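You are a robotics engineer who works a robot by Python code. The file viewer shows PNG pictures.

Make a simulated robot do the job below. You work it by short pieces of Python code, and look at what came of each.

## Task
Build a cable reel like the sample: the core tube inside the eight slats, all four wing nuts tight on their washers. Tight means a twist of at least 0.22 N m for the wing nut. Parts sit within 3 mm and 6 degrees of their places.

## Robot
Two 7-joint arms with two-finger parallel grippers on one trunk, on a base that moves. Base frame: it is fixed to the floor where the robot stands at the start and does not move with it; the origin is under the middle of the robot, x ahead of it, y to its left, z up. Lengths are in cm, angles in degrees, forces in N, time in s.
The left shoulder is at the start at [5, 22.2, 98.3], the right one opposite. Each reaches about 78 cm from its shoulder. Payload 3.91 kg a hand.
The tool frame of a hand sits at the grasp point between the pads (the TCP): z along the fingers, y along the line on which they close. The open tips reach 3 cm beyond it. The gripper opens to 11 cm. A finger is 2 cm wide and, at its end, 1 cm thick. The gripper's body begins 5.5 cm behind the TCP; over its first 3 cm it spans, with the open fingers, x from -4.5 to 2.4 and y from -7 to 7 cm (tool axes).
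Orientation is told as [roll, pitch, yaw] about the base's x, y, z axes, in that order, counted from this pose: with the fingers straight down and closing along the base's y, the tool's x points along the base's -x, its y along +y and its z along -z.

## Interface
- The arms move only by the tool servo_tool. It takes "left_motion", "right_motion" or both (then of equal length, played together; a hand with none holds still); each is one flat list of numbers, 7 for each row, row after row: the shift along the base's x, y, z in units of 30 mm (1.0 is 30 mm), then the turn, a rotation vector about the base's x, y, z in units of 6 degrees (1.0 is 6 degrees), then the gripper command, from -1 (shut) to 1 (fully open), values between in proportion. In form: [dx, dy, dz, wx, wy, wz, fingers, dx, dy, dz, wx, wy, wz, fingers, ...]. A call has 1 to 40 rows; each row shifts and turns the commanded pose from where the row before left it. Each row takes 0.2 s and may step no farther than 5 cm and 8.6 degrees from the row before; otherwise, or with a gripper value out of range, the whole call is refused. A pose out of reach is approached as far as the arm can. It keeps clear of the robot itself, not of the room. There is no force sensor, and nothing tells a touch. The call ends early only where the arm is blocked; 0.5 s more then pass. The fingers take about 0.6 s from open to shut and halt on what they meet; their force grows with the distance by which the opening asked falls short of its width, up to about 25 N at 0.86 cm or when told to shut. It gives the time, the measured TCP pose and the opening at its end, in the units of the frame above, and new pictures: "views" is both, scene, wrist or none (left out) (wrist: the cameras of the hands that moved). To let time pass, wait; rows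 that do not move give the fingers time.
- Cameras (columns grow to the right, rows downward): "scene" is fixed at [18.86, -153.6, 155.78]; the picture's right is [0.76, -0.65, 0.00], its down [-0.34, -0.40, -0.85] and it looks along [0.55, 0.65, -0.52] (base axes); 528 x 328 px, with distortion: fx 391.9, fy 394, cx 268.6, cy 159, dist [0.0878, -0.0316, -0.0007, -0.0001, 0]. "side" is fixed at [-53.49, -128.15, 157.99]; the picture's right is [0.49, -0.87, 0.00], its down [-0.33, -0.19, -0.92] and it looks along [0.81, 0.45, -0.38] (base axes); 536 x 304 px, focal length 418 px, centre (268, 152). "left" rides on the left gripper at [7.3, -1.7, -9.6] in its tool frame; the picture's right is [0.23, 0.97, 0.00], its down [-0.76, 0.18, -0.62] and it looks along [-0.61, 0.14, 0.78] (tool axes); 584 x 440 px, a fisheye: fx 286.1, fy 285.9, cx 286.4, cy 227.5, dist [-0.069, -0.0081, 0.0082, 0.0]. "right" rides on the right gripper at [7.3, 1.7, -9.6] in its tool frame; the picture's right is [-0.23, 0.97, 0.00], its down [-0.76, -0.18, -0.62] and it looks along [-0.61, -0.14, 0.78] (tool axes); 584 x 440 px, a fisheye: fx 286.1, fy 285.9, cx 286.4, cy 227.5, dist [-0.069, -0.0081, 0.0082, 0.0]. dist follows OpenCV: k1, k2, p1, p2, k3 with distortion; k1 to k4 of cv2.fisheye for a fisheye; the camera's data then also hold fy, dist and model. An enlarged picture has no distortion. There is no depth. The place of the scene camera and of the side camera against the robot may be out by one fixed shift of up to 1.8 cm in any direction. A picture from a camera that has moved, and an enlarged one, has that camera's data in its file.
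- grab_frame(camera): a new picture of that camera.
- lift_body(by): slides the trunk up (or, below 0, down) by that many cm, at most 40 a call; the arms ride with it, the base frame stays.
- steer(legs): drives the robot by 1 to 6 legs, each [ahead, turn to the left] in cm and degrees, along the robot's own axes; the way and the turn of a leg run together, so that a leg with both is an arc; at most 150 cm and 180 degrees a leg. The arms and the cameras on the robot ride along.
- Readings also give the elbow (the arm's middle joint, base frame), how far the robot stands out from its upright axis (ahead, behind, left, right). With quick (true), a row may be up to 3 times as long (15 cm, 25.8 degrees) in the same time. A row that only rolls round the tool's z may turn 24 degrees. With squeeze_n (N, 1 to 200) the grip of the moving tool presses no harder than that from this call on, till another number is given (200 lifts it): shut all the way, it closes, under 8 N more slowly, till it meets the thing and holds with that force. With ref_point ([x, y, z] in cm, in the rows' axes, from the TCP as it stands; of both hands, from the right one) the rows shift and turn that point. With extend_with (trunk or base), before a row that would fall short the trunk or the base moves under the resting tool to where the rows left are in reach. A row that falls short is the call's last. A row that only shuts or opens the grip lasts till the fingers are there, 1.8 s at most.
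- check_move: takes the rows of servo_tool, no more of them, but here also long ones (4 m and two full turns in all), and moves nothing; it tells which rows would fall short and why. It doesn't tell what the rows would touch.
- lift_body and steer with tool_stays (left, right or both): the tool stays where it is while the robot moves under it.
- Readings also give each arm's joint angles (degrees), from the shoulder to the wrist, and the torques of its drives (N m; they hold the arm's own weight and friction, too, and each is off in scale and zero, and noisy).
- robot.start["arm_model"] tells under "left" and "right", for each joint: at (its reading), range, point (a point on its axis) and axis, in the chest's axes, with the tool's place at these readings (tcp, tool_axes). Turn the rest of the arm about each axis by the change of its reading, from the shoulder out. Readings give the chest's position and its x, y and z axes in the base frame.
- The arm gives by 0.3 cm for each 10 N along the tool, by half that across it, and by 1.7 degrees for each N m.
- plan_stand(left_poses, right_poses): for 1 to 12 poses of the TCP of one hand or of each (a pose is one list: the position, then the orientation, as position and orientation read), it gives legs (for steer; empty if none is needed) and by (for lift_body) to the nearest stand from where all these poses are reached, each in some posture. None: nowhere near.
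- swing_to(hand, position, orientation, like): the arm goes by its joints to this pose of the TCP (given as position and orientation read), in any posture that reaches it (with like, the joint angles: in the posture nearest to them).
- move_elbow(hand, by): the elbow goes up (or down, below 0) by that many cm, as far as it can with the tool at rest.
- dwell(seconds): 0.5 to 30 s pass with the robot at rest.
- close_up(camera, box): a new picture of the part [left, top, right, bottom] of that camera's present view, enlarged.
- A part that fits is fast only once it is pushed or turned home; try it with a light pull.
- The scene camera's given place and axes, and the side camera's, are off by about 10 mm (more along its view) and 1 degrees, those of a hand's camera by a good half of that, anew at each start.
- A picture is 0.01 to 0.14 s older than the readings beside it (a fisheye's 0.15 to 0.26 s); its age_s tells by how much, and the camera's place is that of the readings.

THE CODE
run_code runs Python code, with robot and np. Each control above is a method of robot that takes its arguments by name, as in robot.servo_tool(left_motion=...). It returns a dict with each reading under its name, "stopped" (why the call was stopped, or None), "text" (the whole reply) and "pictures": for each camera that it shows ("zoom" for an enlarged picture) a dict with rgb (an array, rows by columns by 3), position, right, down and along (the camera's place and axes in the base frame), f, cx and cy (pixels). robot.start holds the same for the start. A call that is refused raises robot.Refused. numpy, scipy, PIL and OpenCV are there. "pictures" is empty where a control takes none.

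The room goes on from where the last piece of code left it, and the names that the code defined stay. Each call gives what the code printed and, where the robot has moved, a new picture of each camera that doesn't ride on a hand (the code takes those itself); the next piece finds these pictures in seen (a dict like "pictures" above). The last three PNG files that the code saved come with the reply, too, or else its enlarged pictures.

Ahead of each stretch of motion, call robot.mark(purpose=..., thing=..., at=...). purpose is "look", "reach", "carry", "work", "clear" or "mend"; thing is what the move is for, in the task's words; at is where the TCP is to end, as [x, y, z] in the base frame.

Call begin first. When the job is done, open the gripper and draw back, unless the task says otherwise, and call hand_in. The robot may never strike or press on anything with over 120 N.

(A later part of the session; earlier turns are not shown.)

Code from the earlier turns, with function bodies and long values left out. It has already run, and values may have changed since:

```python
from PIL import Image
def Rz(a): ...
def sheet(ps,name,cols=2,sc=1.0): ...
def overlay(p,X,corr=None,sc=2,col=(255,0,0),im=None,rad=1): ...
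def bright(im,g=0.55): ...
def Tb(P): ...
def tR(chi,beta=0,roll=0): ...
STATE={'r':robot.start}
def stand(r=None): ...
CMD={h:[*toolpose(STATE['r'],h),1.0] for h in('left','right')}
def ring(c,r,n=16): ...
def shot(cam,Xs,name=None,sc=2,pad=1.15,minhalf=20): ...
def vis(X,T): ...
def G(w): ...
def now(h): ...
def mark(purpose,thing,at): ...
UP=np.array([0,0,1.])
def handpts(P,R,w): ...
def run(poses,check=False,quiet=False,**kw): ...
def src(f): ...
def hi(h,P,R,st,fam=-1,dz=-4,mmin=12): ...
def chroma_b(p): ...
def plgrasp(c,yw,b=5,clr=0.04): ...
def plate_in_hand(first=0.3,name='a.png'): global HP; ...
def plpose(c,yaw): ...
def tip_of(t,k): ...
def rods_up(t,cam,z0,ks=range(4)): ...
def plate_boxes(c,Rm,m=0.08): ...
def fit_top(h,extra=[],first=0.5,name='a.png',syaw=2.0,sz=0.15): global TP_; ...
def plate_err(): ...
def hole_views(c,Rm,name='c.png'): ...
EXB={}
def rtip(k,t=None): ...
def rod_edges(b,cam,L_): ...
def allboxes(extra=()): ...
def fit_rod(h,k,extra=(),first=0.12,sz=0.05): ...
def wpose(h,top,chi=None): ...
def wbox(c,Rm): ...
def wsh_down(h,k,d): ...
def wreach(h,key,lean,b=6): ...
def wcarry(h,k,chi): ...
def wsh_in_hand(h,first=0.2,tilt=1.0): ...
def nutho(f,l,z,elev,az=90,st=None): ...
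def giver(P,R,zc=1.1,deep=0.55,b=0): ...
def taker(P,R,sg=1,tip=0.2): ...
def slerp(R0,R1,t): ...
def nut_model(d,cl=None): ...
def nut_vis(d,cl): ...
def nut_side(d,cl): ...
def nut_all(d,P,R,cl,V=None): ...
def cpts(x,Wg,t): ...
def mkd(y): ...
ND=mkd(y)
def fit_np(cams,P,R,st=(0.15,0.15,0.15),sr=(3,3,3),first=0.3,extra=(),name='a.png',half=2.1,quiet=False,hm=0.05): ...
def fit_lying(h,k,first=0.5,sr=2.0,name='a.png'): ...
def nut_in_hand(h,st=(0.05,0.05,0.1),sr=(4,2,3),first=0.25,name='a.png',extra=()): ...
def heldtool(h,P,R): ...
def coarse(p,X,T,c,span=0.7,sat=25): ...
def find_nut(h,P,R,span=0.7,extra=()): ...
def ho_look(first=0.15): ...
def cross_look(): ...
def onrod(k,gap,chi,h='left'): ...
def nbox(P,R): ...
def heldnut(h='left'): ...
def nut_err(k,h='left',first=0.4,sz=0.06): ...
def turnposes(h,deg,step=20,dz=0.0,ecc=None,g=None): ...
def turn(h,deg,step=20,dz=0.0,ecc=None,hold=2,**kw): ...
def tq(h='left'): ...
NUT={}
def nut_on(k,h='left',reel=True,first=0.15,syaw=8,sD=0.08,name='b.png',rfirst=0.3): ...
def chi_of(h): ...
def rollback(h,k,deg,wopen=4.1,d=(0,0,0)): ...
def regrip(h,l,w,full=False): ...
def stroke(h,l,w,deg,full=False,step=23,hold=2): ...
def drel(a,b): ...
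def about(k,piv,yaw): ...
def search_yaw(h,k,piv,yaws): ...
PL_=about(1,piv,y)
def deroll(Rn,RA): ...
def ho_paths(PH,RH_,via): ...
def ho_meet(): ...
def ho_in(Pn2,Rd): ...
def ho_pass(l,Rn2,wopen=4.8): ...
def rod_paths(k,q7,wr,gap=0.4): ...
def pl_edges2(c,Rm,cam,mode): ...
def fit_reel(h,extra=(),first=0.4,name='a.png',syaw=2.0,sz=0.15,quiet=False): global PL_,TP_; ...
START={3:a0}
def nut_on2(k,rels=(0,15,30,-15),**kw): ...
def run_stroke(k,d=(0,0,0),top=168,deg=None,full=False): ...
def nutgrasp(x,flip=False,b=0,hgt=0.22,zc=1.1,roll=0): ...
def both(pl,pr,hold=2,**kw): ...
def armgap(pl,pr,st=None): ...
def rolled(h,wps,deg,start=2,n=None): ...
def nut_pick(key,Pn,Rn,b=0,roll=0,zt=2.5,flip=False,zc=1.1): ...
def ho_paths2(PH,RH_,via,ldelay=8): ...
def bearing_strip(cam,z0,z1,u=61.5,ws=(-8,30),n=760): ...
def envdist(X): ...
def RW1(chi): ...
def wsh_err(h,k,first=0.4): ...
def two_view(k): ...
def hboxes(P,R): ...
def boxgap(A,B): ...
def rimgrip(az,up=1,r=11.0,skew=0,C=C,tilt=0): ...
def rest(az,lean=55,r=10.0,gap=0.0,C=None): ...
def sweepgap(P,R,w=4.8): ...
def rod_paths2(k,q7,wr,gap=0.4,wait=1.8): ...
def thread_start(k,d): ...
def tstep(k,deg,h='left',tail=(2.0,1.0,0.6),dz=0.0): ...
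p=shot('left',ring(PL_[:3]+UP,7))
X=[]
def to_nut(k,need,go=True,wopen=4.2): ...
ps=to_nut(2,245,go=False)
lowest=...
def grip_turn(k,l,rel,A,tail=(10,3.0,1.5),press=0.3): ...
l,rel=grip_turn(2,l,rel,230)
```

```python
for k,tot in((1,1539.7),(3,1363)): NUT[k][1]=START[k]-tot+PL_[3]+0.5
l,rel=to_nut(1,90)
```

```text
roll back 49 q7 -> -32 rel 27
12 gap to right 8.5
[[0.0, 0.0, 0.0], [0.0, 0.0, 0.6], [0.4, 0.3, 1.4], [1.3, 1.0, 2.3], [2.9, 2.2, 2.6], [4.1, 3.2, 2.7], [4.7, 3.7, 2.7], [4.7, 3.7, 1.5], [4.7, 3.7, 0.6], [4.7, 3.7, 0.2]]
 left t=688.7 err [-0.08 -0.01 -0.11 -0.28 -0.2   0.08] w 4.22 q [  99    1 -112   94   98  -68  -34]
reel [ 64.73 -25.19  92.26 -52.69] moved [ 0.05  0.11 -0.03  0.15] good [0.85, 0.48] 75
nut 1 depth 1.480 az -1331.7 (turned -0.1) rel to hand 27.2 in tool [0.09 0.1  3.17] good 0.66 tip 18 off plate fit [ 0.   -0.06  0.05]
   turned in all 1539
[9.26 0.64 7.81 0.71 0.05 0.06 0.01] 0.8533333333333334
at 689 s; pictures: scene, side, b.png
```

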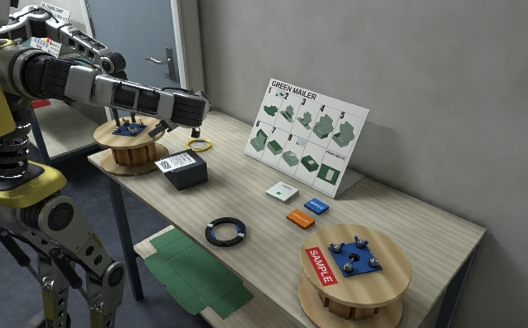

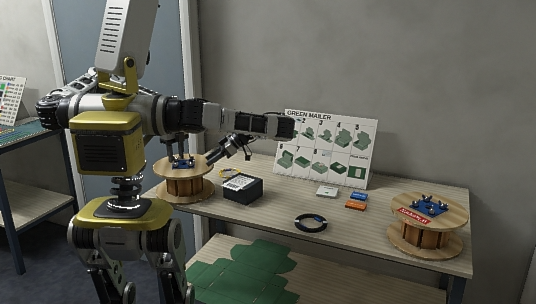

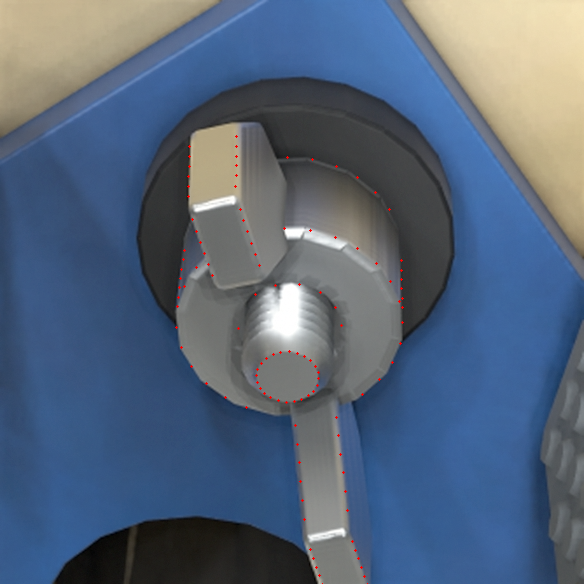

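```python
l[2]-=0.05; l,rel=grip_turn(1,l,rel,42,press=0.15)
```

```text
left t=690.8 err [-0.07  0.    0.05 -0.42 -0.32  0.49] w 1.33 q [  98    2 -110   94   97  -69  -76]
reel [ 64.52 -25.18  92.32 -54.35] moved [-0.2   0.01  0.03 -1.66] good [0.79, 0.45] 81
nut 1 depth 1.487 az -1374.6 (turned -0.0) rel to hand 25.9 in tool [-0.05 -0.01  3.25] good 0.72 tip 20 off plate fit [ 0.02 -0.1   0.02]
   turned in all 1580
q7 -76 torque -0.18 width 1.33 [ 7.53 -1.08  6.93  1.59  0.37 -0.06 -0.18] dyaw -1.7 0.7901234567901234
at 691 s; pictures: scene, side, b.png
```

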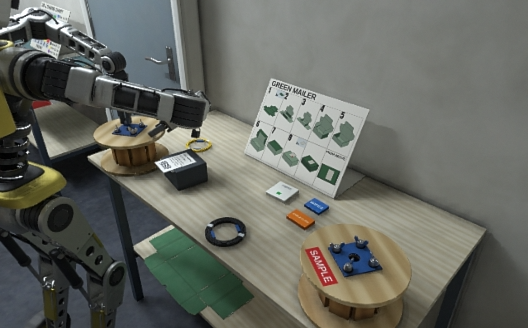

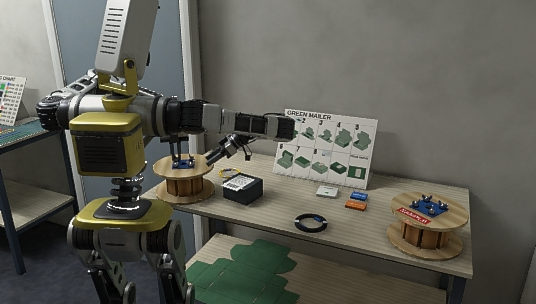

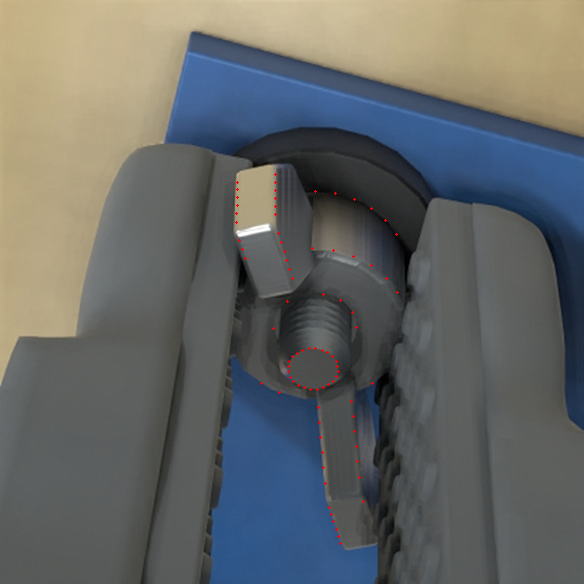

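```python
def finish(k,step=22,nmax=3,goal=0.5):
    for i in range(nmax):
        if STATE['r']['left_joint angles'][6]-step<-168: break
        t,rel=tstep(k,step,tail=(3.0,1.5))
        if t<-goal or STATE['r']['left_width']>1.5 or STATE['reelgood']<0.35: break
finish(1)
```

```text
left t=691.9 err [-0.08  0.02  0.03 -0.44 -0.08  0.59] w 1.34 q [  97    2 -109   94   96  -71  -98]
reel [ 64.5  -25.2   92.25 -54.14] moved [-0.02 -0.02 -0.04  0.21] good [0.68, 0.43] 106
nut 1 depth 1.489 az -1395.8 (turned -0.0) rel to hand 26.6 in tool [-0.09 -0.    3.31] good 0.71 tip 19 off plate fit [ 0.01 -0.08  0.02]
   turned in all 1602
   q7 -98 torque -0.27 width 1.34 dyaw 0.2 [ 8.4  -0.06  7.38  1.84  0.08 -0.14 -0.27] 0.6792452830188679
 left t=693.0 err [-0.11  0.05  0.04 -0.41 -0.12  1.02] w 1.37 q [  96    2 -108   94   95  -71 -120]
reel [ 64.56 -25.17  92.3  -53.11] moved [0.06 0.03 0.01 1.03] good [0.68, 0.43] 114
nut 1 depth 1.490 az -1415.6 (turned 0.0) rel to hand 28.4 in tool [-0.08  0.    3.31] good 0.70 tip 21 off plate fit [-0.01 -0.07 -0.02]
   turned in all 1622
   q7 -120 torque -0.35 width 1.37 dyaw 1.0 [ 7.78 -1.05  6.58  2.29  0.32  0.07 -0.35] 0.6754385964912281
 left t=694.0 err [-0.08  0.07  0.05 -0.27  0.15  1.84] w 1.63 q [  96    2 -108   94   96  -72 -141]
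reel [ 64.48 -25.15  92.31 -54.27] moved [-0.08  0.02  0.02 -1.16] good [0.71, 0.41] 122
nut 1 depth 1.496 az -1431.7 (turned -0.0) rel to hand 33.5 in tool [-0.05  0.04  3.28] good 0.69 tip 14 off plate fit [ 0.02 -0.09  0.01]
   turned in all 1637
   q7 -141 torque -0.72 width 1.63 dyaw -1.2 [ 7.75 -1.56  6.4   2.23  0.1  -0.08 -0.72] 0.7131147540983607
at 694 s; pictures: scene, side, b.png
```

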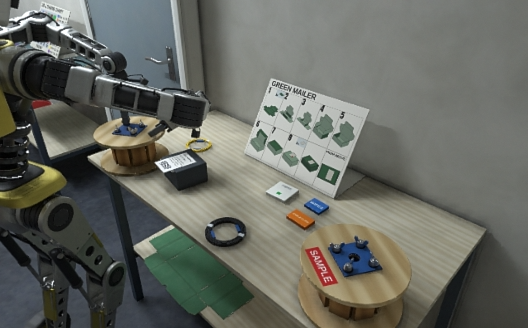

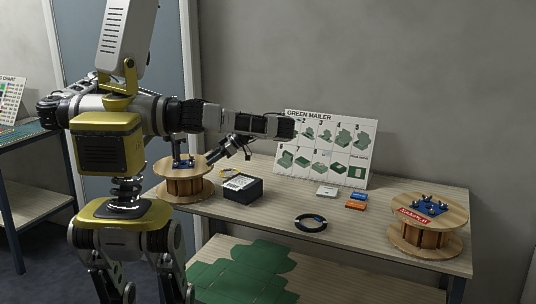

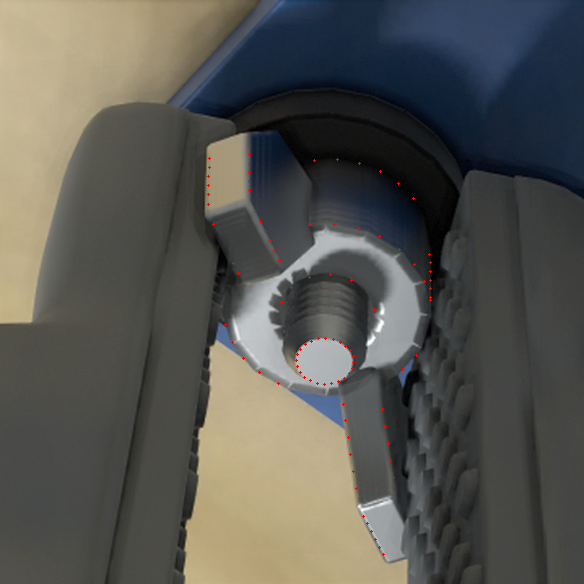

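```python
NUT[3][1]=START[3]-1363+PL_[3]+0.7
ps=to_nut(3,290,go=False); l,rel=to_nut(3,290)
```

```text
roll back 292 q7 -> 159 rel 41
24 gap to right 3.7
[[0.0, 0.0, 0.0], [0.0, 0.0, 0.6], [-0.1, -0.4, 1.4], [-0.3, -1.7, 2.3], [-0.7, -3.6, 2.5], [-1.1, -5.9, 2.6], [-1.4, -7.4, 2.6], [-1.5, -8.2, 2.6], [-1.5, -8.2, 2.6], [-1.5, -8.2, 2.6]]
roll back 292 q7 -> 159 rel 41
24 gap to right 3.7
[[0.0, 0.0, 0.0], [0.0, 0.0, 0.6], [-0.1, -0.4, 1.4], [-0.3, -1.7, 2.3], [-0.7, -3.6, 2.5], [-1.1, -5.9, 2.6], [-1.4, -7.4, 2.6], [-1.5, -8.2, 2.6], [-1.5, -8.2, 2.6], [-1.5, -8.2, 2.6]]
 left t=699.1 err [-0.12 -0.11 -0.08  0.24  0.19  0.15] w 4.2 q [ 109  -16 -118   89  112  -59  154]
reel [ 64.67 -25.26  92.15 -52.47] moved [ 0.19 -0.12 -0.14  1.81] good [0.52, 0.78] 79
nut 3 depth 1.449 az -1493.4 (turned -0.0) rel to hand 41.4 in tool [ 0.1  -0.46  3.27] good 0.57 tip 19 off plate fit [ 0.   -0.1   0.09]
   turned in all 1364
[ 8.41  1.84  6.21 -0.27  0.04  0.12  0.03] 0.7848101265822784
at 699 s; pictures: scene, side, b.png
```

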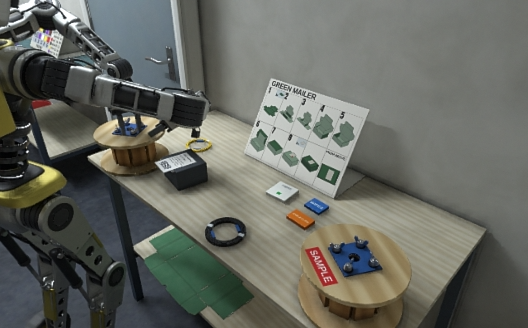

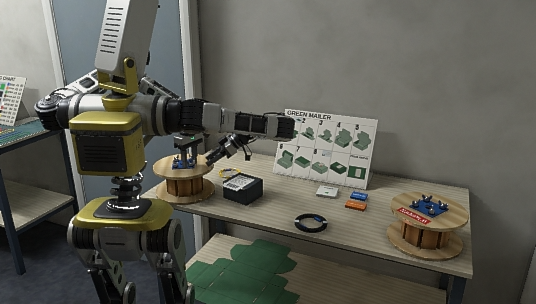

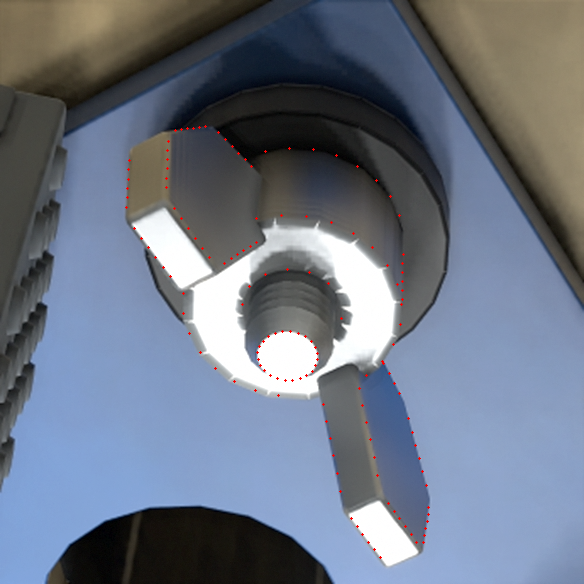

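```python
l[:2]*=1.25; l[2]-=0.05; l,rel=grip_turn(3,l,rel,205,press=0.2)
if tq()[6]>-0.6 and STATE['r']['left_width']<1.5 and STATE['reelgood']>0.35: finish(3,step=20,nmax=4,goal=0.6)
```

```text
left t=703.1 err [-0.12 -0.02  0.18 -0.49 -0.1   0.76] w 1.33 q [  96  -11 -107   88   97  -72  -47]
reel [ 64.65 -25.26  92.32 -52.99] moved [-0.02  0.    0.03 -0.52] good [0.71, 0.71] 125
nut 3 depth 1.482 az -1711.0 (turned 0.0) rel to hand 28.2 in tool [0.01 0.   3.24] good 0.65 tip 21 off plate fit [ 0.02 -0.03  0.08]
   turned in all 1581
q7 -47 torque -0.31 width 1.33 [ 6.28 -0.33  5.59  1.57  0.1  -0.13 -0.31] dyaw -0.5 0.712
 left t=704.1 err [-0.07 -0.03  0.2  -0.5   0.05  1.12] w 1.35 q [  95  -11 -106   88   96  -73  -67]
reel [ 64.79 -25.29  92.35 -54.26] moved [ 0.14 -0.03  0.06 -1.28] good [0.77, 0.77] 123
nut 3 depth 1.484 az -1729.7 (turned 0.0) rel to hand 29.2 in tool [-0.02  0.    3.27] good 0.71 tip 19 off plate fit [ 0.01 -0.05  0.04]
   turned in all 1598
   q7 -67 torque -0.42 width 1.35 dyaw -1.3 [ 7.06 -0.81  6.1   1.51  0.13 -0.09 -0.42] 0.7723577235772358
 left t=705.1 err [-0.09 -0.01  0.13 -0.55  0.13  1.42] w 1.38 q [  95  -11 -106   88   96  -73  -87]
reel [ 64.75 -25.26  92.3  -54.11] moved [-0.04  0.03  0.01  0.15] good [0.72, 0.72] 123
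nut 3 depth 1.493 az -1748.8 (turned 0.0) rel to hand 29.8 in tool [-0.04  0.    3.31] good 0.67 tip 19 off plate fit [-0.02 -0.06 -0.  ]
   turned in all 1617
   q7 -87 torque -0.53 width 1.38 dyaw 0.2 [ 6.67 -0.19  5.79  2.21  0.11 -0.11 -0.53] 0.7235772357723578
 left t=706.1 err [-0.11  0.03  0.16 -0.59  0.3   1.34] w 1.4 q [  94  -10 -105   88   95  -74 -107]
reel [ 64.72 -25.23  92.29 -54.13] moved [-0.03  0.04  0.   -0.02] good [0.68, 0.71] 133
nut 3 depth 1.498 az -1768.1 (turned -0.0) rel to hand 30.6 in tool [-0.04 -0.    3.3 ] good 0.63 tip 16 off plate fit [-0.01 -0.05  0.05]
   turned in all 1637
   q7 -107 torque -0.63 width 1.40 dyaw -0.0 [ 6.63 -0.94  5.47  2.67  0.19 -0.51 -0.63] 0.706766917293233
at 706 s; pictures: scene, side, b.png
```

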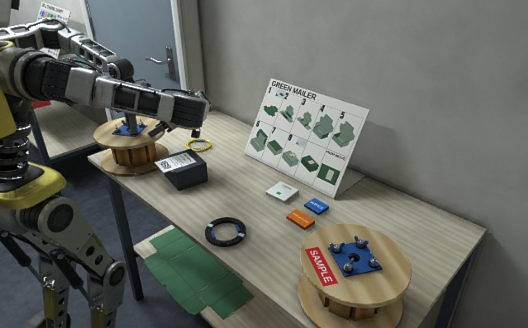

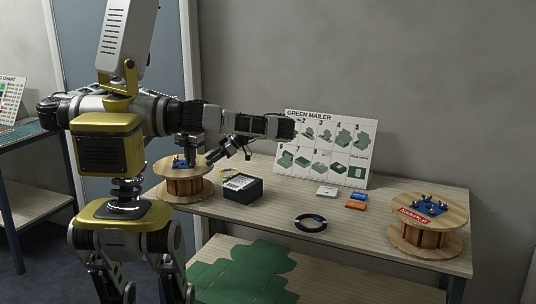

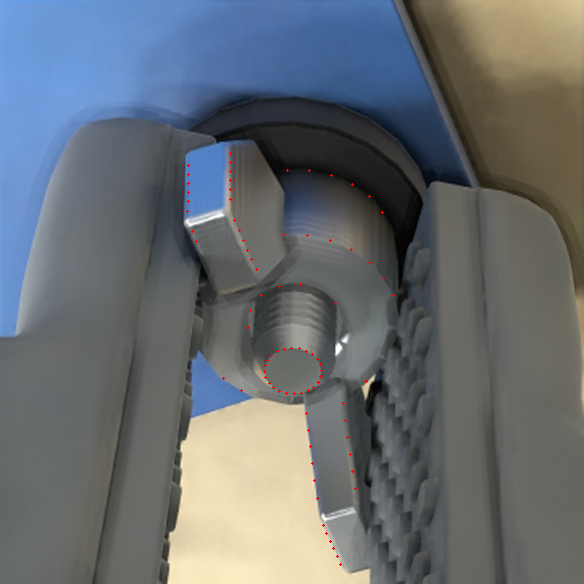

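```python
TOT={0:1618,1:1637,2:1587,3:1637}
def upd(yaw):
    for k in range(4): NUT[k][1]=START[k]-TOT[k]+yaw; EXB['n%d'%k]=nbox(rtip(k)-UP*NUT[k][0],Rz(NUT[k][1]))
upd(-53.5); l,rel=to_nut(0,60)
```

```text
roll back 46 q7 -> -72 rel 27
12 gap to right 2.5
[[0.0, 0.0, 0.0], [0.0, 0.0, 0.6], [0.3, 0.3, 1.4], [1.3, 1.0, 2.3], [2.9, 2.2, 2.6], [4.1, 3.1, 2.6], [4.7, 3.5, 2.6], [4.7, 3.5, 1.4], [4.7, 3.5, 0.5], [4.7, 3.5, 0.1]]
 left t=709.1 err [-0.15 -0.06 -0.05 -0.59 -0.24 -0.01] w 4.2 q [  94   -8 -107   79   98  -73  -73]
reel [ 64.68 -25.24  92.25 -52.66] moved [-0.04 -0.02 -0.04  1.46] good [0.68, 0.49] 121
nut 0 depth 1.495 az -1727.9 (turned -0.0) rel to hand 26.1 in tool [ 0.17 -0.01  3.19] good 0.76 tip 20 off plate fit [-0.   -0.05  0.07]
   turned in all 1619
[ 8.75  0.36  7.39  0.54  0.06  0.11 -0.01] 0.6776859504132231
at 709 s; pictures: scene, side, b.png
```

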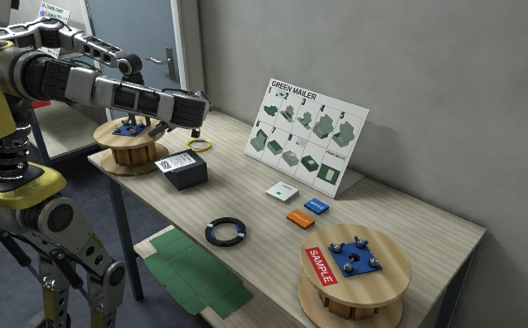

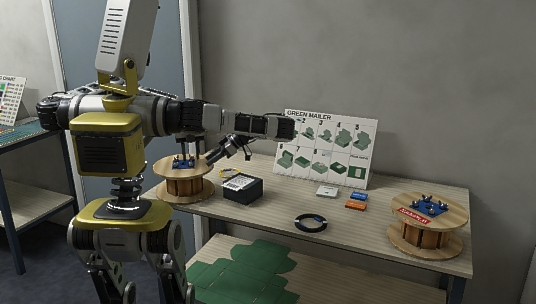

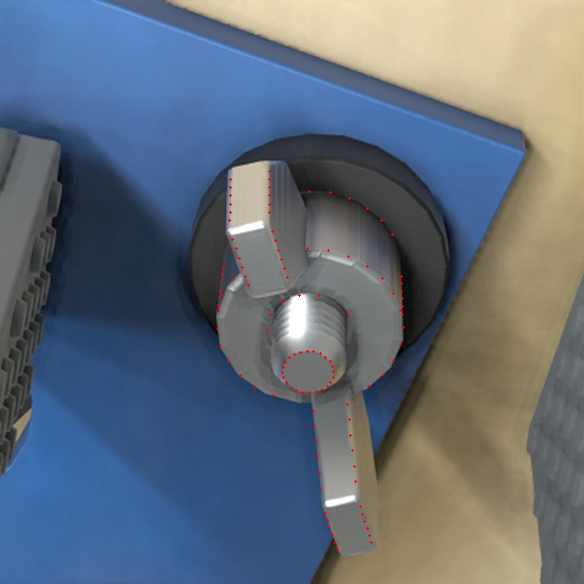

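```python
l[2]-=0.05; l,rel=grip_turn(0,l,rel,13,tail=(3,1.5),press=0.12)
```

```text
left t=710.9 err [-0.15 -0.11  0.02 -0.51  0.14  0.89] w 1.34 q [  94   -9 -107   79   98  -74  -86]
reel [ 64.7  -25.25  92.3  -53.65] moved [ 0.02 -0.01  0.01 -0.99] good [0.72, 0.45] 113
nut 0 depth 1.488 az -1737.9 (turned -0.0) rel to hand 28.2 in tool [ 0.03 -0.01  3.27] good 0.72 tip 18 off plate fit [-0.05 -0.03 -0.01]
   turned in all 1628
q7 -86 torque -0.37 width 1.34 [ 8.34  0.09  6.41  0.59 -0.31  0.   -0.37] dyaw -1.0 0.7168141592920354
at 711 s; pictures: scene, side, b.png
```

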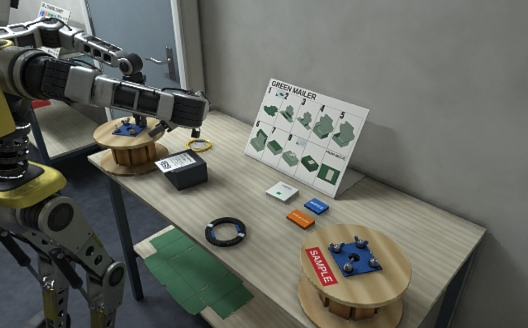

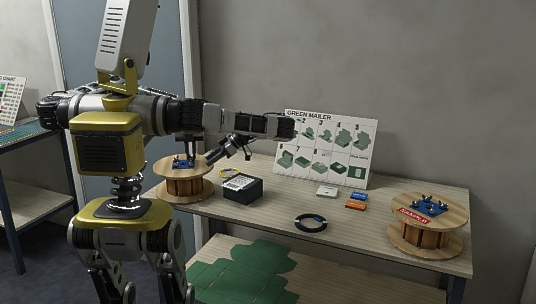

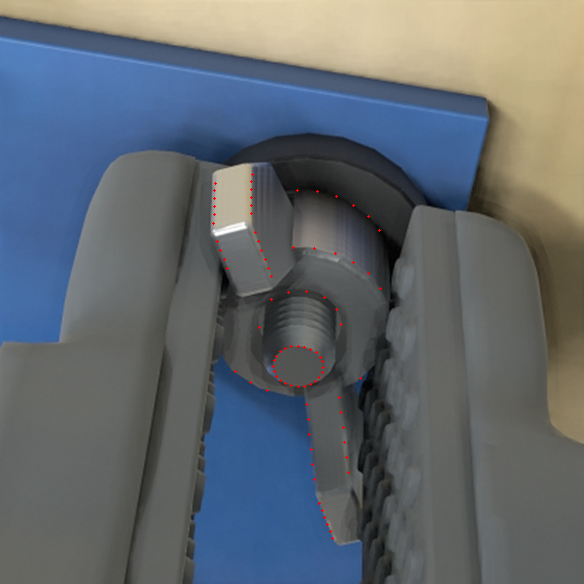

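```python
t,rel=tstep(0,30,tail=(3,1.5))
if t>-0.5 and STATE['r']['left_width']<1.5: finish(0,step=18,nmax=2,goal=0.5)
```

```text
left t=712.1 err [-0.08 -0.03  0.02 -0.56  0.23  2.5 ] w 1.86 q [  94   -8 -106   79   98  -75 -114]
reel [ 64.62 -25.26  92.2  -53.  ] moved [-0.08 -0.01 -0.09  0.65] good [0.74, 0.41] 80
nut 0 depth 1.501 az -1755.8 (turned 0.0) rel to hand 38.7 in tool [-0.05  0.04  3.27] good 0.59 tip 21 off plate fit [ 0.03 -0.06  0.11]
   turned in all 1647
   q7 -114 torque -0.83 width 1.86 dyaw 0.6 [ 8.56 -0.9   5.46  2.16 -0.13 -0.09 -0.83] 0.7375
at 712 s; pictures: scene, side, b.png
```

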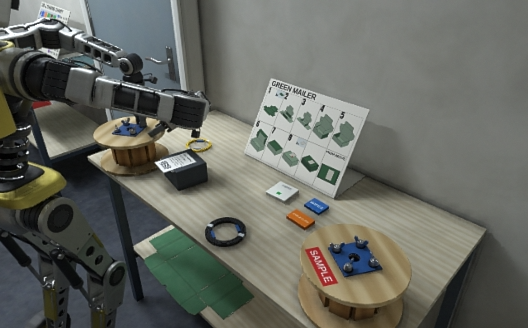

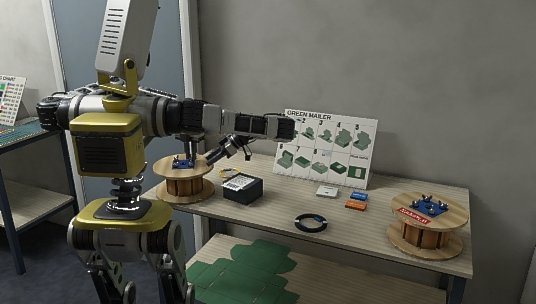

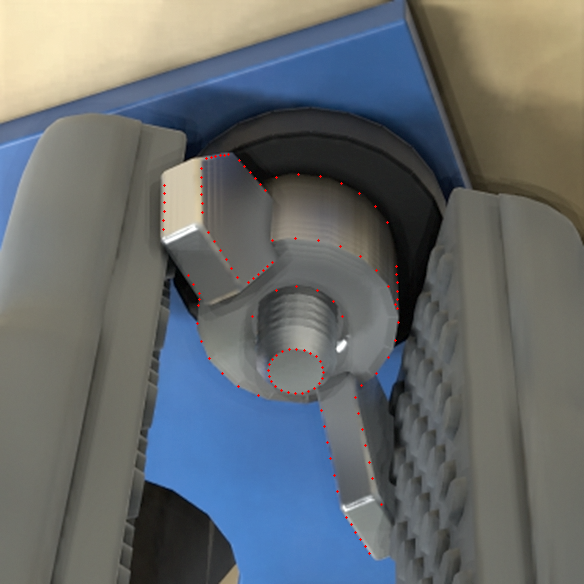

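```python
TOT[0]=1647; upd(-53.3); l,rel=to_nut(2,70)
assert np.hypot(*l[:2])<0.55 and 3.05<l[2]<3.5 and 15<rel<40
l[2]-=0.05; l[:2]*=1.2; l,rel=grip_turn(2,l,rel,max(9,11+27-rel),tail=(3,1.5),press=0.12)
```

```text
roll back 46 q7 -> -53 rel 27
13 gap to right 2.9
[[0.0, 0.0, 0.0], [0.0, 0.0, 0.6], [-0.5, 0.1, 1.4], [-1.8, 0.2, 2.3], [-3.8, 0.5, 2.5], [-6.1, 0.8, 2.4], [-7.7, 1.0, 2.4], [-8.5, 1.1, 2.4], [-8.5, 1.1, 1.2], [-8.5, 1.1, 0.3]]
 left t=715.0 err [-0.28 -0.09  0.03 -0.25 -0.2   0.23] w 4.18 q [  97   -1 -108  103   93  -70  -54]
reel [ 64.59 -25.29  92.27 -52.68] moved [-0.03 -0.03 -0.02  0.32] good [0.61, 0.61] 150
nut 2 depth 1.476 az -1723.3 (turned 0.0) rel to hand 27.5 in tool [0.2  0.18 3.14] good 0.63 tip 18 off plate fit [ 0.03 -0.02  0.08]
   turned in all 1587
[ 8.58  0.71  7.73  0.85  0.05  0.01 -0.07] 0.6133333333333333
 left t=716.8 err [-0.26 -0.05  0.01 -0.5   0.14  1.9 ] w 1.68 q [  96    0 -108  102   93  -71  -64]
reel [ 64.53 -25.37  92.2  -54.15] moved [-0.06 -0.08 -0.09 -1.48] good [0.68, 0.68] 119
nut 2 depth 1.484 az -1725.5 (turned -0.8) rel to hand 34.2 in tool [-0.01  0.02  3.22] good 0.69 tip 19 off plate fit [ 0.04 -0.05  0.05]
   turned in all 1588
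q7 -64 torque -0.73 width 1.68 [ 8.32 -0.28  6.64  0.96 -0.5   0.08 -0.73] dyaw -1.5 0.680672268907563
at 717 s; pictures: scene, side, b.png
```

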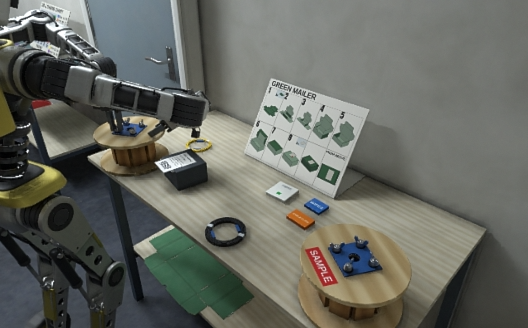

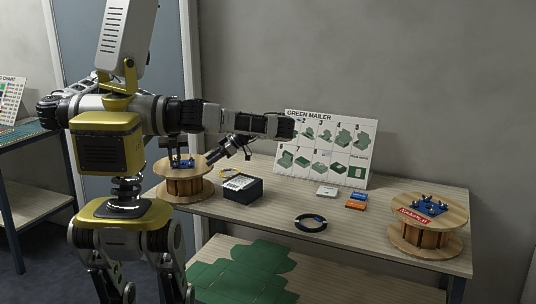

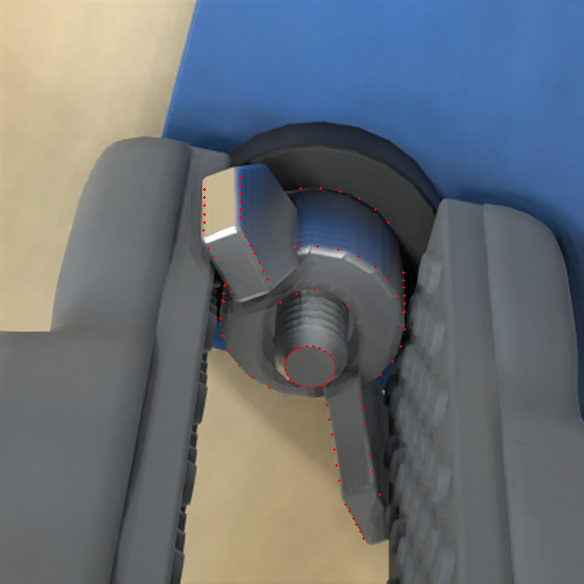

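```python
TOT[2]=1588; upd(-53.4); l,rel=to_nut(3,70)
assert np.hypot(*l[:2])<0.55 and 3.05<l[2]<3.5 and 15<rel<40
l[2]-=0.05; l[:2]*=1.2; l,rel=grip_turn(3,l,rel,max(9,20+27-rel),tail=(3,1.5),press=0.12)
```

```text
roll back 147 q7 -> 80 rel 27
17 gap to right 2.7
[[0.0, 0.0, 0.0], [0.0, 0.0, 0.6], [0.2, -0.4, 1.4], [0.9, -1.3, 2.2], [1.9, -3.0, 2.5], [2.8, -4.2, 2.5], [3.2, -4.9, 2.5], [3.2, -4.9, 2.5], [3.2, -4.9, 2.5], [3.2, -4.9, 2.5]]
 left t=720.5 err [-0.34 -0.01 -0.05  0.48 -0.38 -0.01] w 4.19 q [ 103  -14 -114   89  104  -64   78]
reel [ 64.63 -25.24  92.3  -52.76] moved [0.1  0.13 0.01 1.39] good [0.77, 0.54] 109
nut 3 depth 1.488 az -1767.1 (turned -0.0) rel to hand 27.5 in tool [-0.51  0.    3.06] good 0.68 tip 23 off plate fit [-0.01 -0.05  0.05]
   turned in all 1637
[ 8.64  1.52  7.48  0.09  0.11 -0.02 -0.02] 0.7706422018348624
 left t=722.3 err [-0.29 -0.03  0.02  0.33 -0.58  1.81] w 1.41 q [ 101  -14 -112   88  102  -66   60]
reel [ 64.77 -25.31  92.28 -54.78] moved [ 0.14 -0.07 -0.01 -2.02] good [0.78, 0.78] 115
nut 3 depth 1.496 az -1781.7 (turned 0.0) rel to hand 30.5 in tool [-0.01 -0.    3.16] good 0.72 tip 23 off plate fit [-0.02 -0.04  0.04]
   turned in all 1650
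q7 60 torque -0.61 width 1.41 [ 7.09 -0.32  7.12  0.61 -0.24  0.43 -0.61] dyaw -2.0 0.782608695652174
at 722 s; pictures: scene, side, b.png
```

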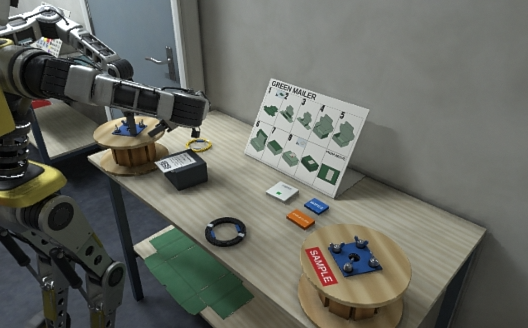

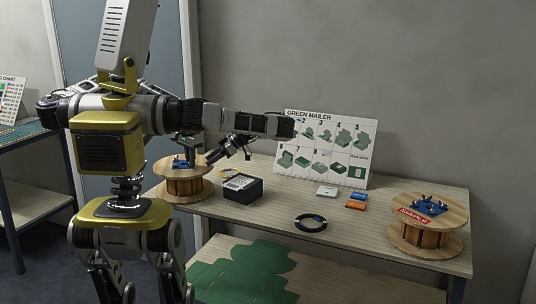

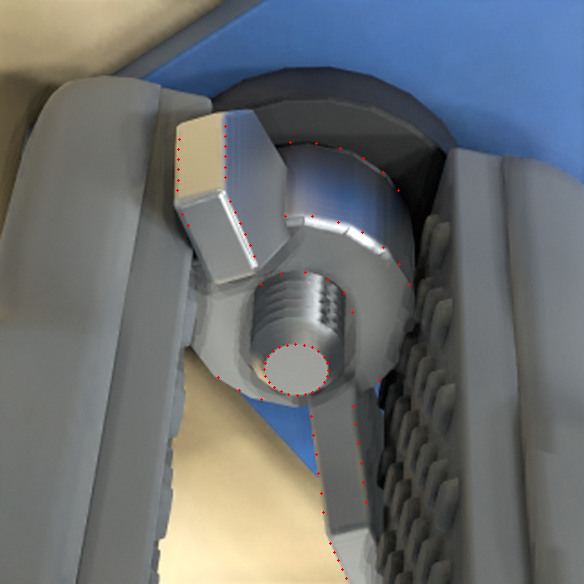

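```python
for i in range(3):
    t,rel=tstep(3,16,tail=(3,1.5))
    if STATE['r']['left_width']>1.7 or STATE['reelgood']<0.35: break
```

```text
left t=723.2 err [-0.22 -0.03  0.03  0.02 -0.52  1.78] w 1.45 q [ 102  -13 -112   88  103  -66   43]
reel [ 64.75 -25.3   92.28 -53.53] moved [-0.02  0.01 -0.01  1.25] good [0.77, 0.77] 132
nut 3 depth 1.498 az -1796.6 (turned -0.0) rel to hand 31.6 in tool [ 0.02 -0.01  3.11] good 0.73 tip 20 off plate fit [-0.04 -0.04  0.1 ]
   turned in all 1666
   q7 43 torque -0.68 width 1.45 dyaw 1.2 [ 8.53  0.91  7.33  0.41 -0.53  0.32 -0.68] 0.7727272727272727
 left t=724.1 err [-0.25 -0.    0.01  0.04 -0.47  1.86] w 1.45 q [ 100  -13 -111   88  101  -68   28]
reel [ 64.75 -25.28  92.28 -54.22] moved [-0.01  0.02 -0.01 -0.69] good [0.75, 0.7] 134
nut 3 depth 1.497 az -1811.8 (turned 0.0) rel to hand 32.4 in tool [ 0.04 -0.02  3.09] good 0.74 tip 21 off plate fit [-0.05 -0.03  0.11]
   turned in all 1680
   q7 28 torque -0.79 width 1.45 dyaw -0.7 [ 8.12  0.45  7.65  0.92 -0.39  0.36 -0.79] 0.746268656716418
 left t=724.9 err [-0.13  0.01 -0.02 -0.03 -0.4   2.06] w 1.82 q [ 100  -12 -110   88  101  -68   12]
reel [ 64.78 -25.25  92.26 -54.19] moved [ 0.03  0.03 -0.03  0.03] good [0.73, 0.73] 127
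nut 3 depth 1.505 az -1821.8 (turned 0.1) rel to hand 38.2 in tool [ 0.11 -0.07  3.09] good 0.75 tip 21 off plate fit [-0.04 -0.01  0.11]
   turned in all 1690
   q7 12 torque -0.78 width 1.82 dyaw 0.0 [ 7.86  0.01  8.12  1.24 -0.44  0.44 -0.78] 0.7322834645669292
at 725 s; pictures: scene, side, b.png
```

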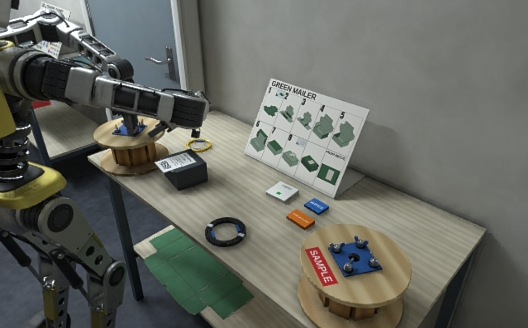

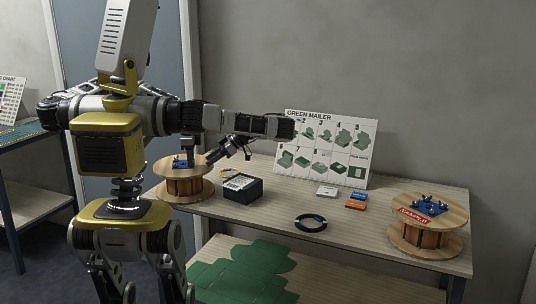

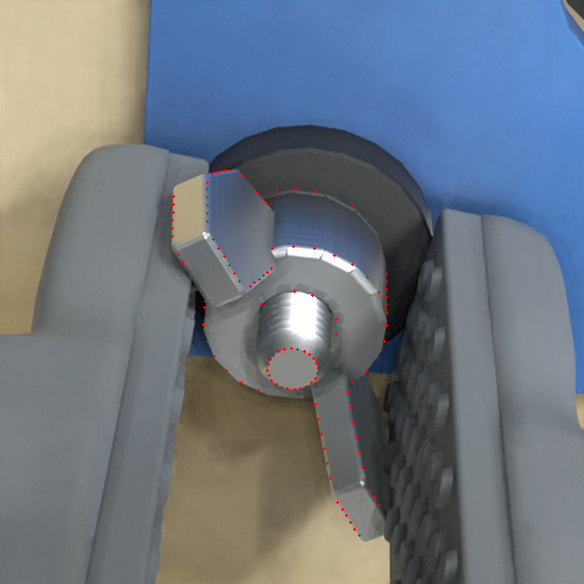

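```python
t,rel=tstep(3,6,tail=(1.5,))
TOT[3]=START[3]-(NUT[3][1]-PL_[3]); upd(-53.6); l,rel=to_nut(1,70)
assert np.hypot(*l[:2])<0.6 and 3.0<l[2]<3.5 and 15<rel<40
l[2]-=0.05; l[:2]*=1.2; l,rel=grip_turn(1,l,rel,max(9,15+27-rel),tail=(3,1.5),press=0.12)
```

```text
left t=725.5 err [-0.17  0.02 -0.01 -0.15 -0.29  1.99] w 1.8 q [  99  -12 -110   88  100  -69    6]
reel [ 64.75 -25.25  92.26 -54.48] moved [-0.03  0.   -0.03 -0.29] good [0.76, 0.76] 127
nut 3 depth 1.505 az -1827.7 (turned -0.1) rel to hand 38.4 in tool [ 0.12 -0.07  3.07] good 0.69 tip 19 off plate fit [-0.04 -0.    0.13]
   turned in all 1696
   q7 6 torque -0.82 width 1.80 dyaw -0.3 [ 7.86 -0.43  8.04  1.04 -0.19  0.23 -0.82] 0.7559055118110236
roll back 50 q7 -> 47 rel 27
13 gap to right 4.4
[[0.0, 0.0, 0.0], [0.0, 0.0, 0.6], [0.1, 0.5, 1.4], [0.2, 1.7, 2.3], [0.5, 3.7, 2.5], [0.8, 6.1, 2.5], [1.0, 7.6, 2.6], [1.2, 8.4, 2.6], [1.2, 8.4, 1.4], [1.2, 8.4, 0.5]]
 left t=728.4 err [-0.23 -0.07 -0.21  0.01 -0.42  0.02] w 4.24 q [ 102    0 -115   94  101  -65   46]
reel [ 64.67 -25.25  92.21 -52.72] moved [-0.08 -0.01 -0.08  1.77] good [0.77, 0.46] 131
nut 1 depth 1.484 az -1430.5 (turned 0.0) rel to hand 27.6 in tool [ 0.01 -0.    3.04] good 0.65 tip 19 off plate fit [-0.01 -0.08  0.07]
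   turned in all 1638
[9.68 0.87 7.42 0.47 0.08 0.01 0.02] 0.7709923664122137
 left t=730.2 err [-0.05 -0.02 -0.06 -0.05 -0.35  2.25] w 1.88 q [ 102    0 -115   94  101  -65   33]
reel [ 64.63 -25.22  92.18 -54.16] moved [-0.04  0.03 -0.11 -1.44] good [0.78, 0.42] 129
nut 1 depth 1.492 az -1431.9 (turned -0.0) rel to hand 38.4 in tool [ 0.13 -0.08  3.18] good 0.70 tip 22 off plate fit [-0.04 -0.06  0.12]
   turned in all 1638
q7 33 torque -0.82 width 1.88 [ 8.45 -0.82  6.65  1.6  -0.25 -0.21 -0.82] dyaw -1.4 0.7829457364341085
at 730 s; pictures: scene, side, b.png
```

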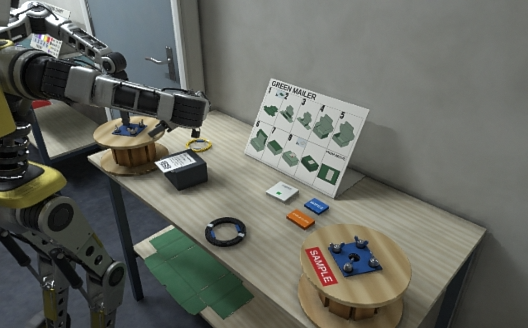

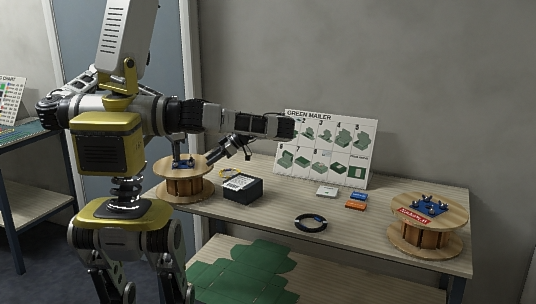

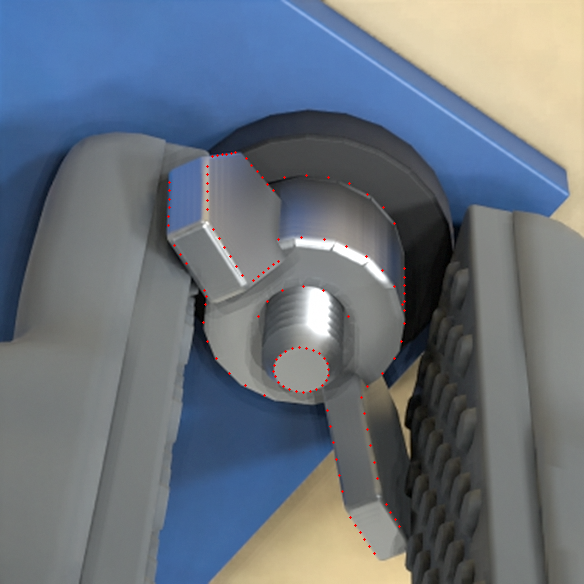

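```python
ims=[]
for k in(0,3,2):
    p=shot('right',rtip(k)+np.array([[a,b,c] for a in(-1.3,1.3) for b in(-1.3,1.3) for c in(-2.4,0.3)]),minhalf=30); ims.append(bright(p['rgb'],.7)); print(k,np.linalg.norm(p['position']-rtip(k)).round(1),p['f'],p['position'].round(1))
sheet(ims,'a.png',cols=3)
p=shot('right',ring(PL_[:3],6.2),minhalf=30); Image.fromarray(bright(p['rgb'],.7)).resize((1168,1168),Image.LANCZOS).save('b.png')
```

```text
0 20.4 2178.6 [ 77.3 -44.4  94.1]
3 20.1 2178.6 [ 77.3 -44.4  94.1]
2 26.0 2178.6 [ 77.3 -44.4  94.1]
at 730 s; pictures: a.png, b.png
```

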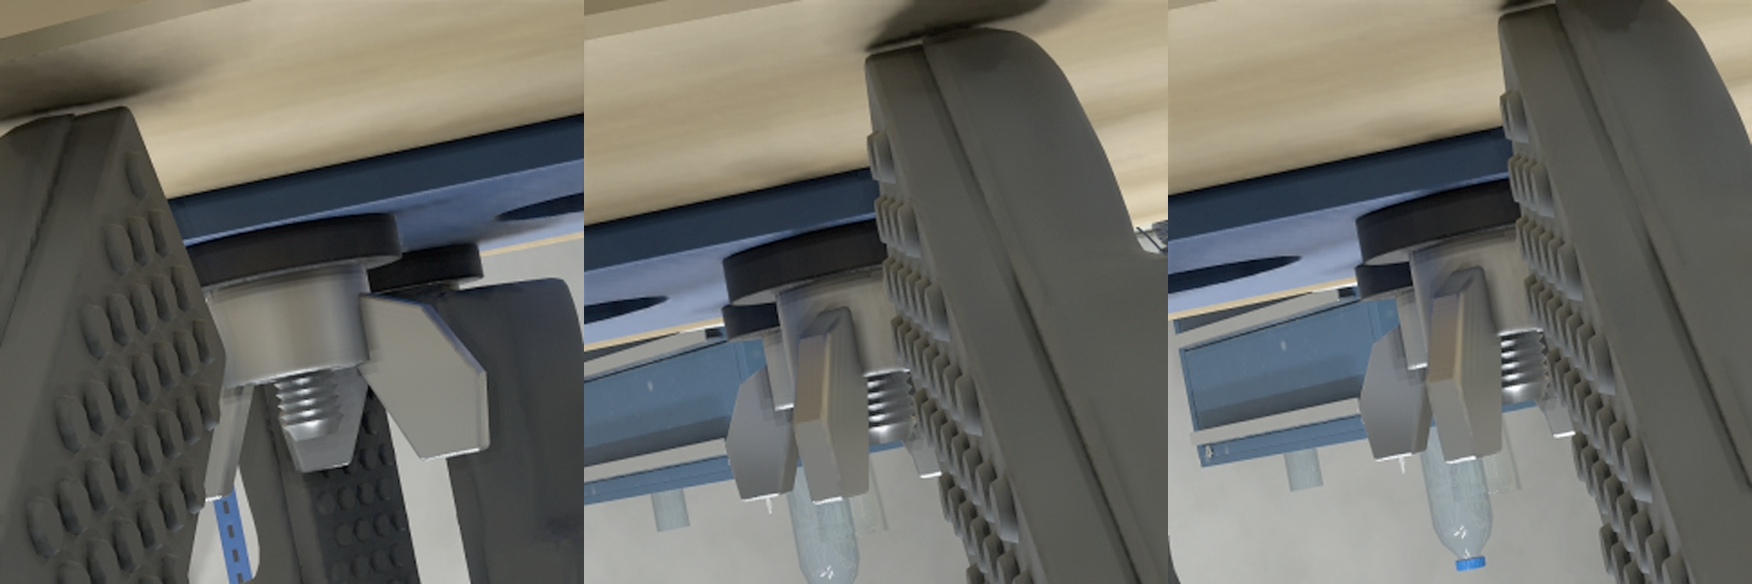

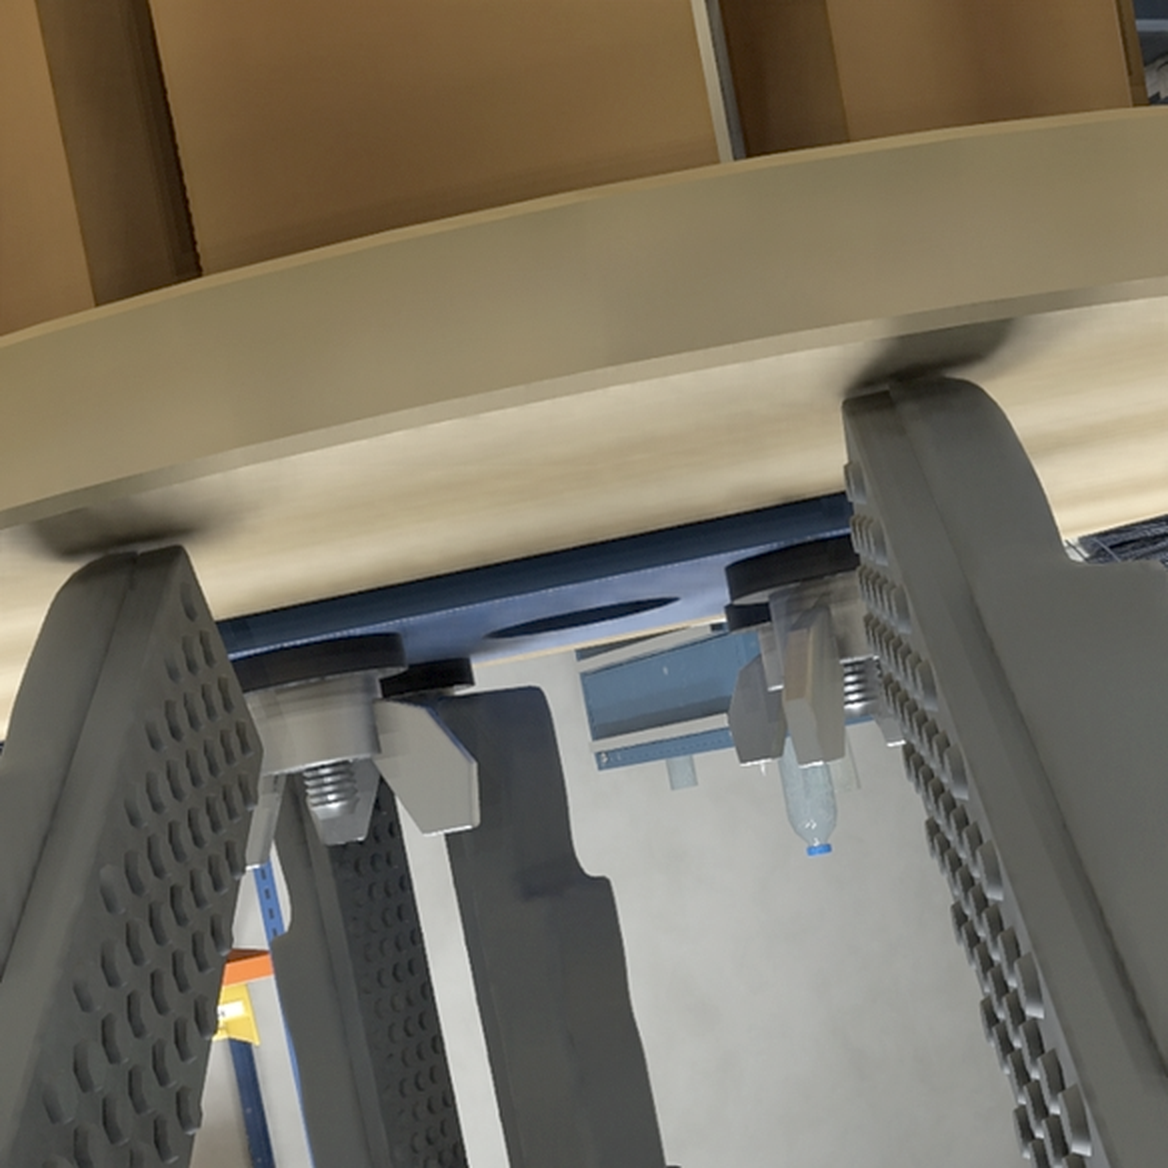

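```python
TOT[1]=1638; upd(-53.4); l,rel=to_nut(2,110)
assert np.hypot(*l[:2])<0.6 and 3.0<l[2]<3.5 and 15<rel<40
l[2]-=0.05; l[:2]*=1.2; l,rel=grip_turn(2,l,rel,max(9,22+27-rel),tail=(3,1.5),press=0.12)
```

```text
roll back 80 q7 -> 125 rel 27
14 gap to right 8.7
[[0.0, 0.0, 0.0], [0.0, 0.0, 0.6], [-0.4, -0.3, 1.4], [-1.4, -1.0, 2.2], [-3.1, -2.1, 2.5], [-4.3, -3.0, 2.4], [-5.0, -3.4, 2.4], [-5.0, -3.4, 2.4], [-5.0, -3.4, 2.4], [-5.0, -3.4, 1.2]]
 left t=733.6 err [-0.03  0.03 -0.13  0.51 -0.1  -0.04] w 4.2 q [ 110   -6 -119  103  105  -57  122]
reel [ 64.76 -25.16  92.18 -52.8 ] moved [ 0.14  0.07 -0.11  1.36] good [0.67, 0.53] 111
nut 2 depth 1.490 az -1722.7 (turned 0.0) rel to hand 29.9 in tool [ 0.01 -0.22  3.08] good 0.74 tip 23 off plate fit [ 0.01 -0.06  0.07]
   turned in all 1586
[ 7.74  1.35  6.28 -0.35  0.08  0.05  0.01] 0.6666666666666666
 left t=735.5 err [-0.05 -0.03  0.07  0.41 -0.35  2.55] w 2.16 q [ 108   -6 -117  102  103  -59  106]
reel [ 64.73 -25.38  92.24 -55.03] moved [-0.03 -0.22 -0.05 -2.23] good [0.66, 0.5] 87
nut 2 depth 1.492 az -1726.4 (turned -0.1) rel to hand 42.7 in tool [ 0.01 -0.01  3.18] good 0.62 tip 18 off plate fit [-0.03 -0.06  0.1 ]
   turned in all 1588
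q7 106 torque -1.00 width 2.16 [ 7.18 -0.58  8.    1.7  -0.3   0.32 -1.  ] dyaw -2.2 0.6551724137931034
at 735 s; pictures: scene, side, b.png
```

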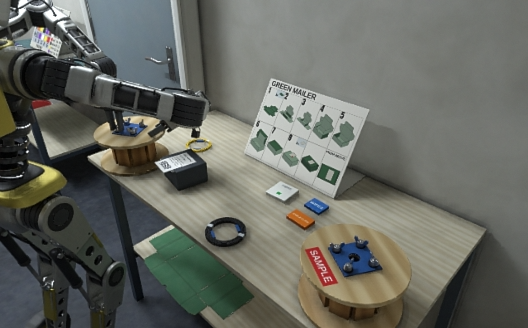

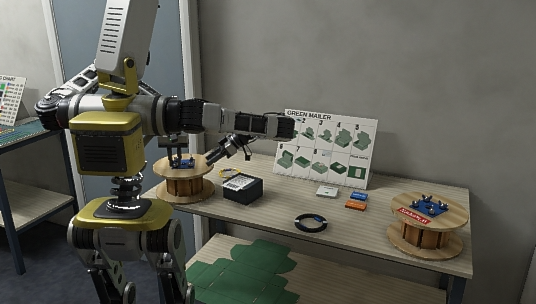

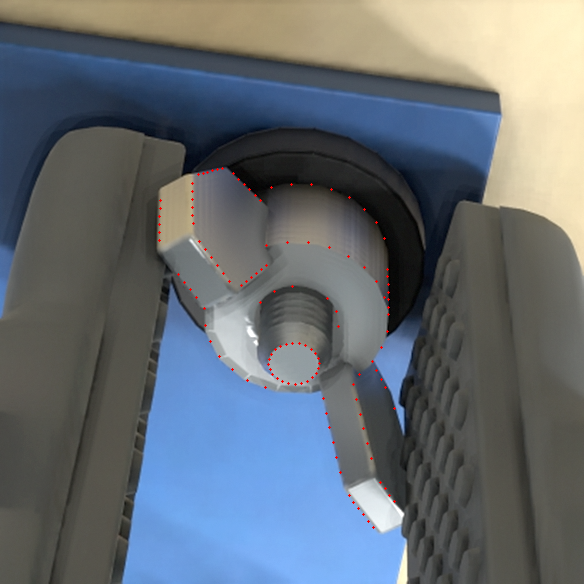

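```python
def tback(k,deg,tail=(3,1.5)):
    P,R,g=CMD['left']; n=int(np.ceil((deg-sum(tail))/12)); A=np.cumsum([(deg-sum(tail))/n]*n+list(tail)); r=run({'left':[(P,R@Rz(-a),g) for a in A]}); t=tq()
    l,rel=nut_on2(k,rels=(0,10,20),rfirst=0.6,first=0.25,syaw=8,sD=0.02); print('torque %.2f width %.2f'%(t[6],r['left_width']),t); return l,rel
mark('work','wing nut (light check)',CMD['left'][0]); l,rel=tback(2,36)
```

```text
left t=736.8 err [-0.05 -0.09  0.06  0.11 -0.12 -0.65] w 1.31 q [ 110   -7 -120  102  106  -56  138]
reel [ 64.8  -25.15  92.25 -53.7 ] moved [ 0.07  0.22 -0.04  1.33] good [0.82, 0.82] 112
nut 2 depth 1.497 az -1718.1 (turned -0.0) rel to hand 18.2 in tool [-0.22 -0.    3.22] good 0.83 tip 24 off plate fit [ 0.01 -0.05  0.05]
   turned in all 1581
torque 0.14 width 1.31 [ 7.84  1.25  4.85  0.49  0.47 -0.47  0.14]
at 737 s; pictures: scene, side, b.png
```

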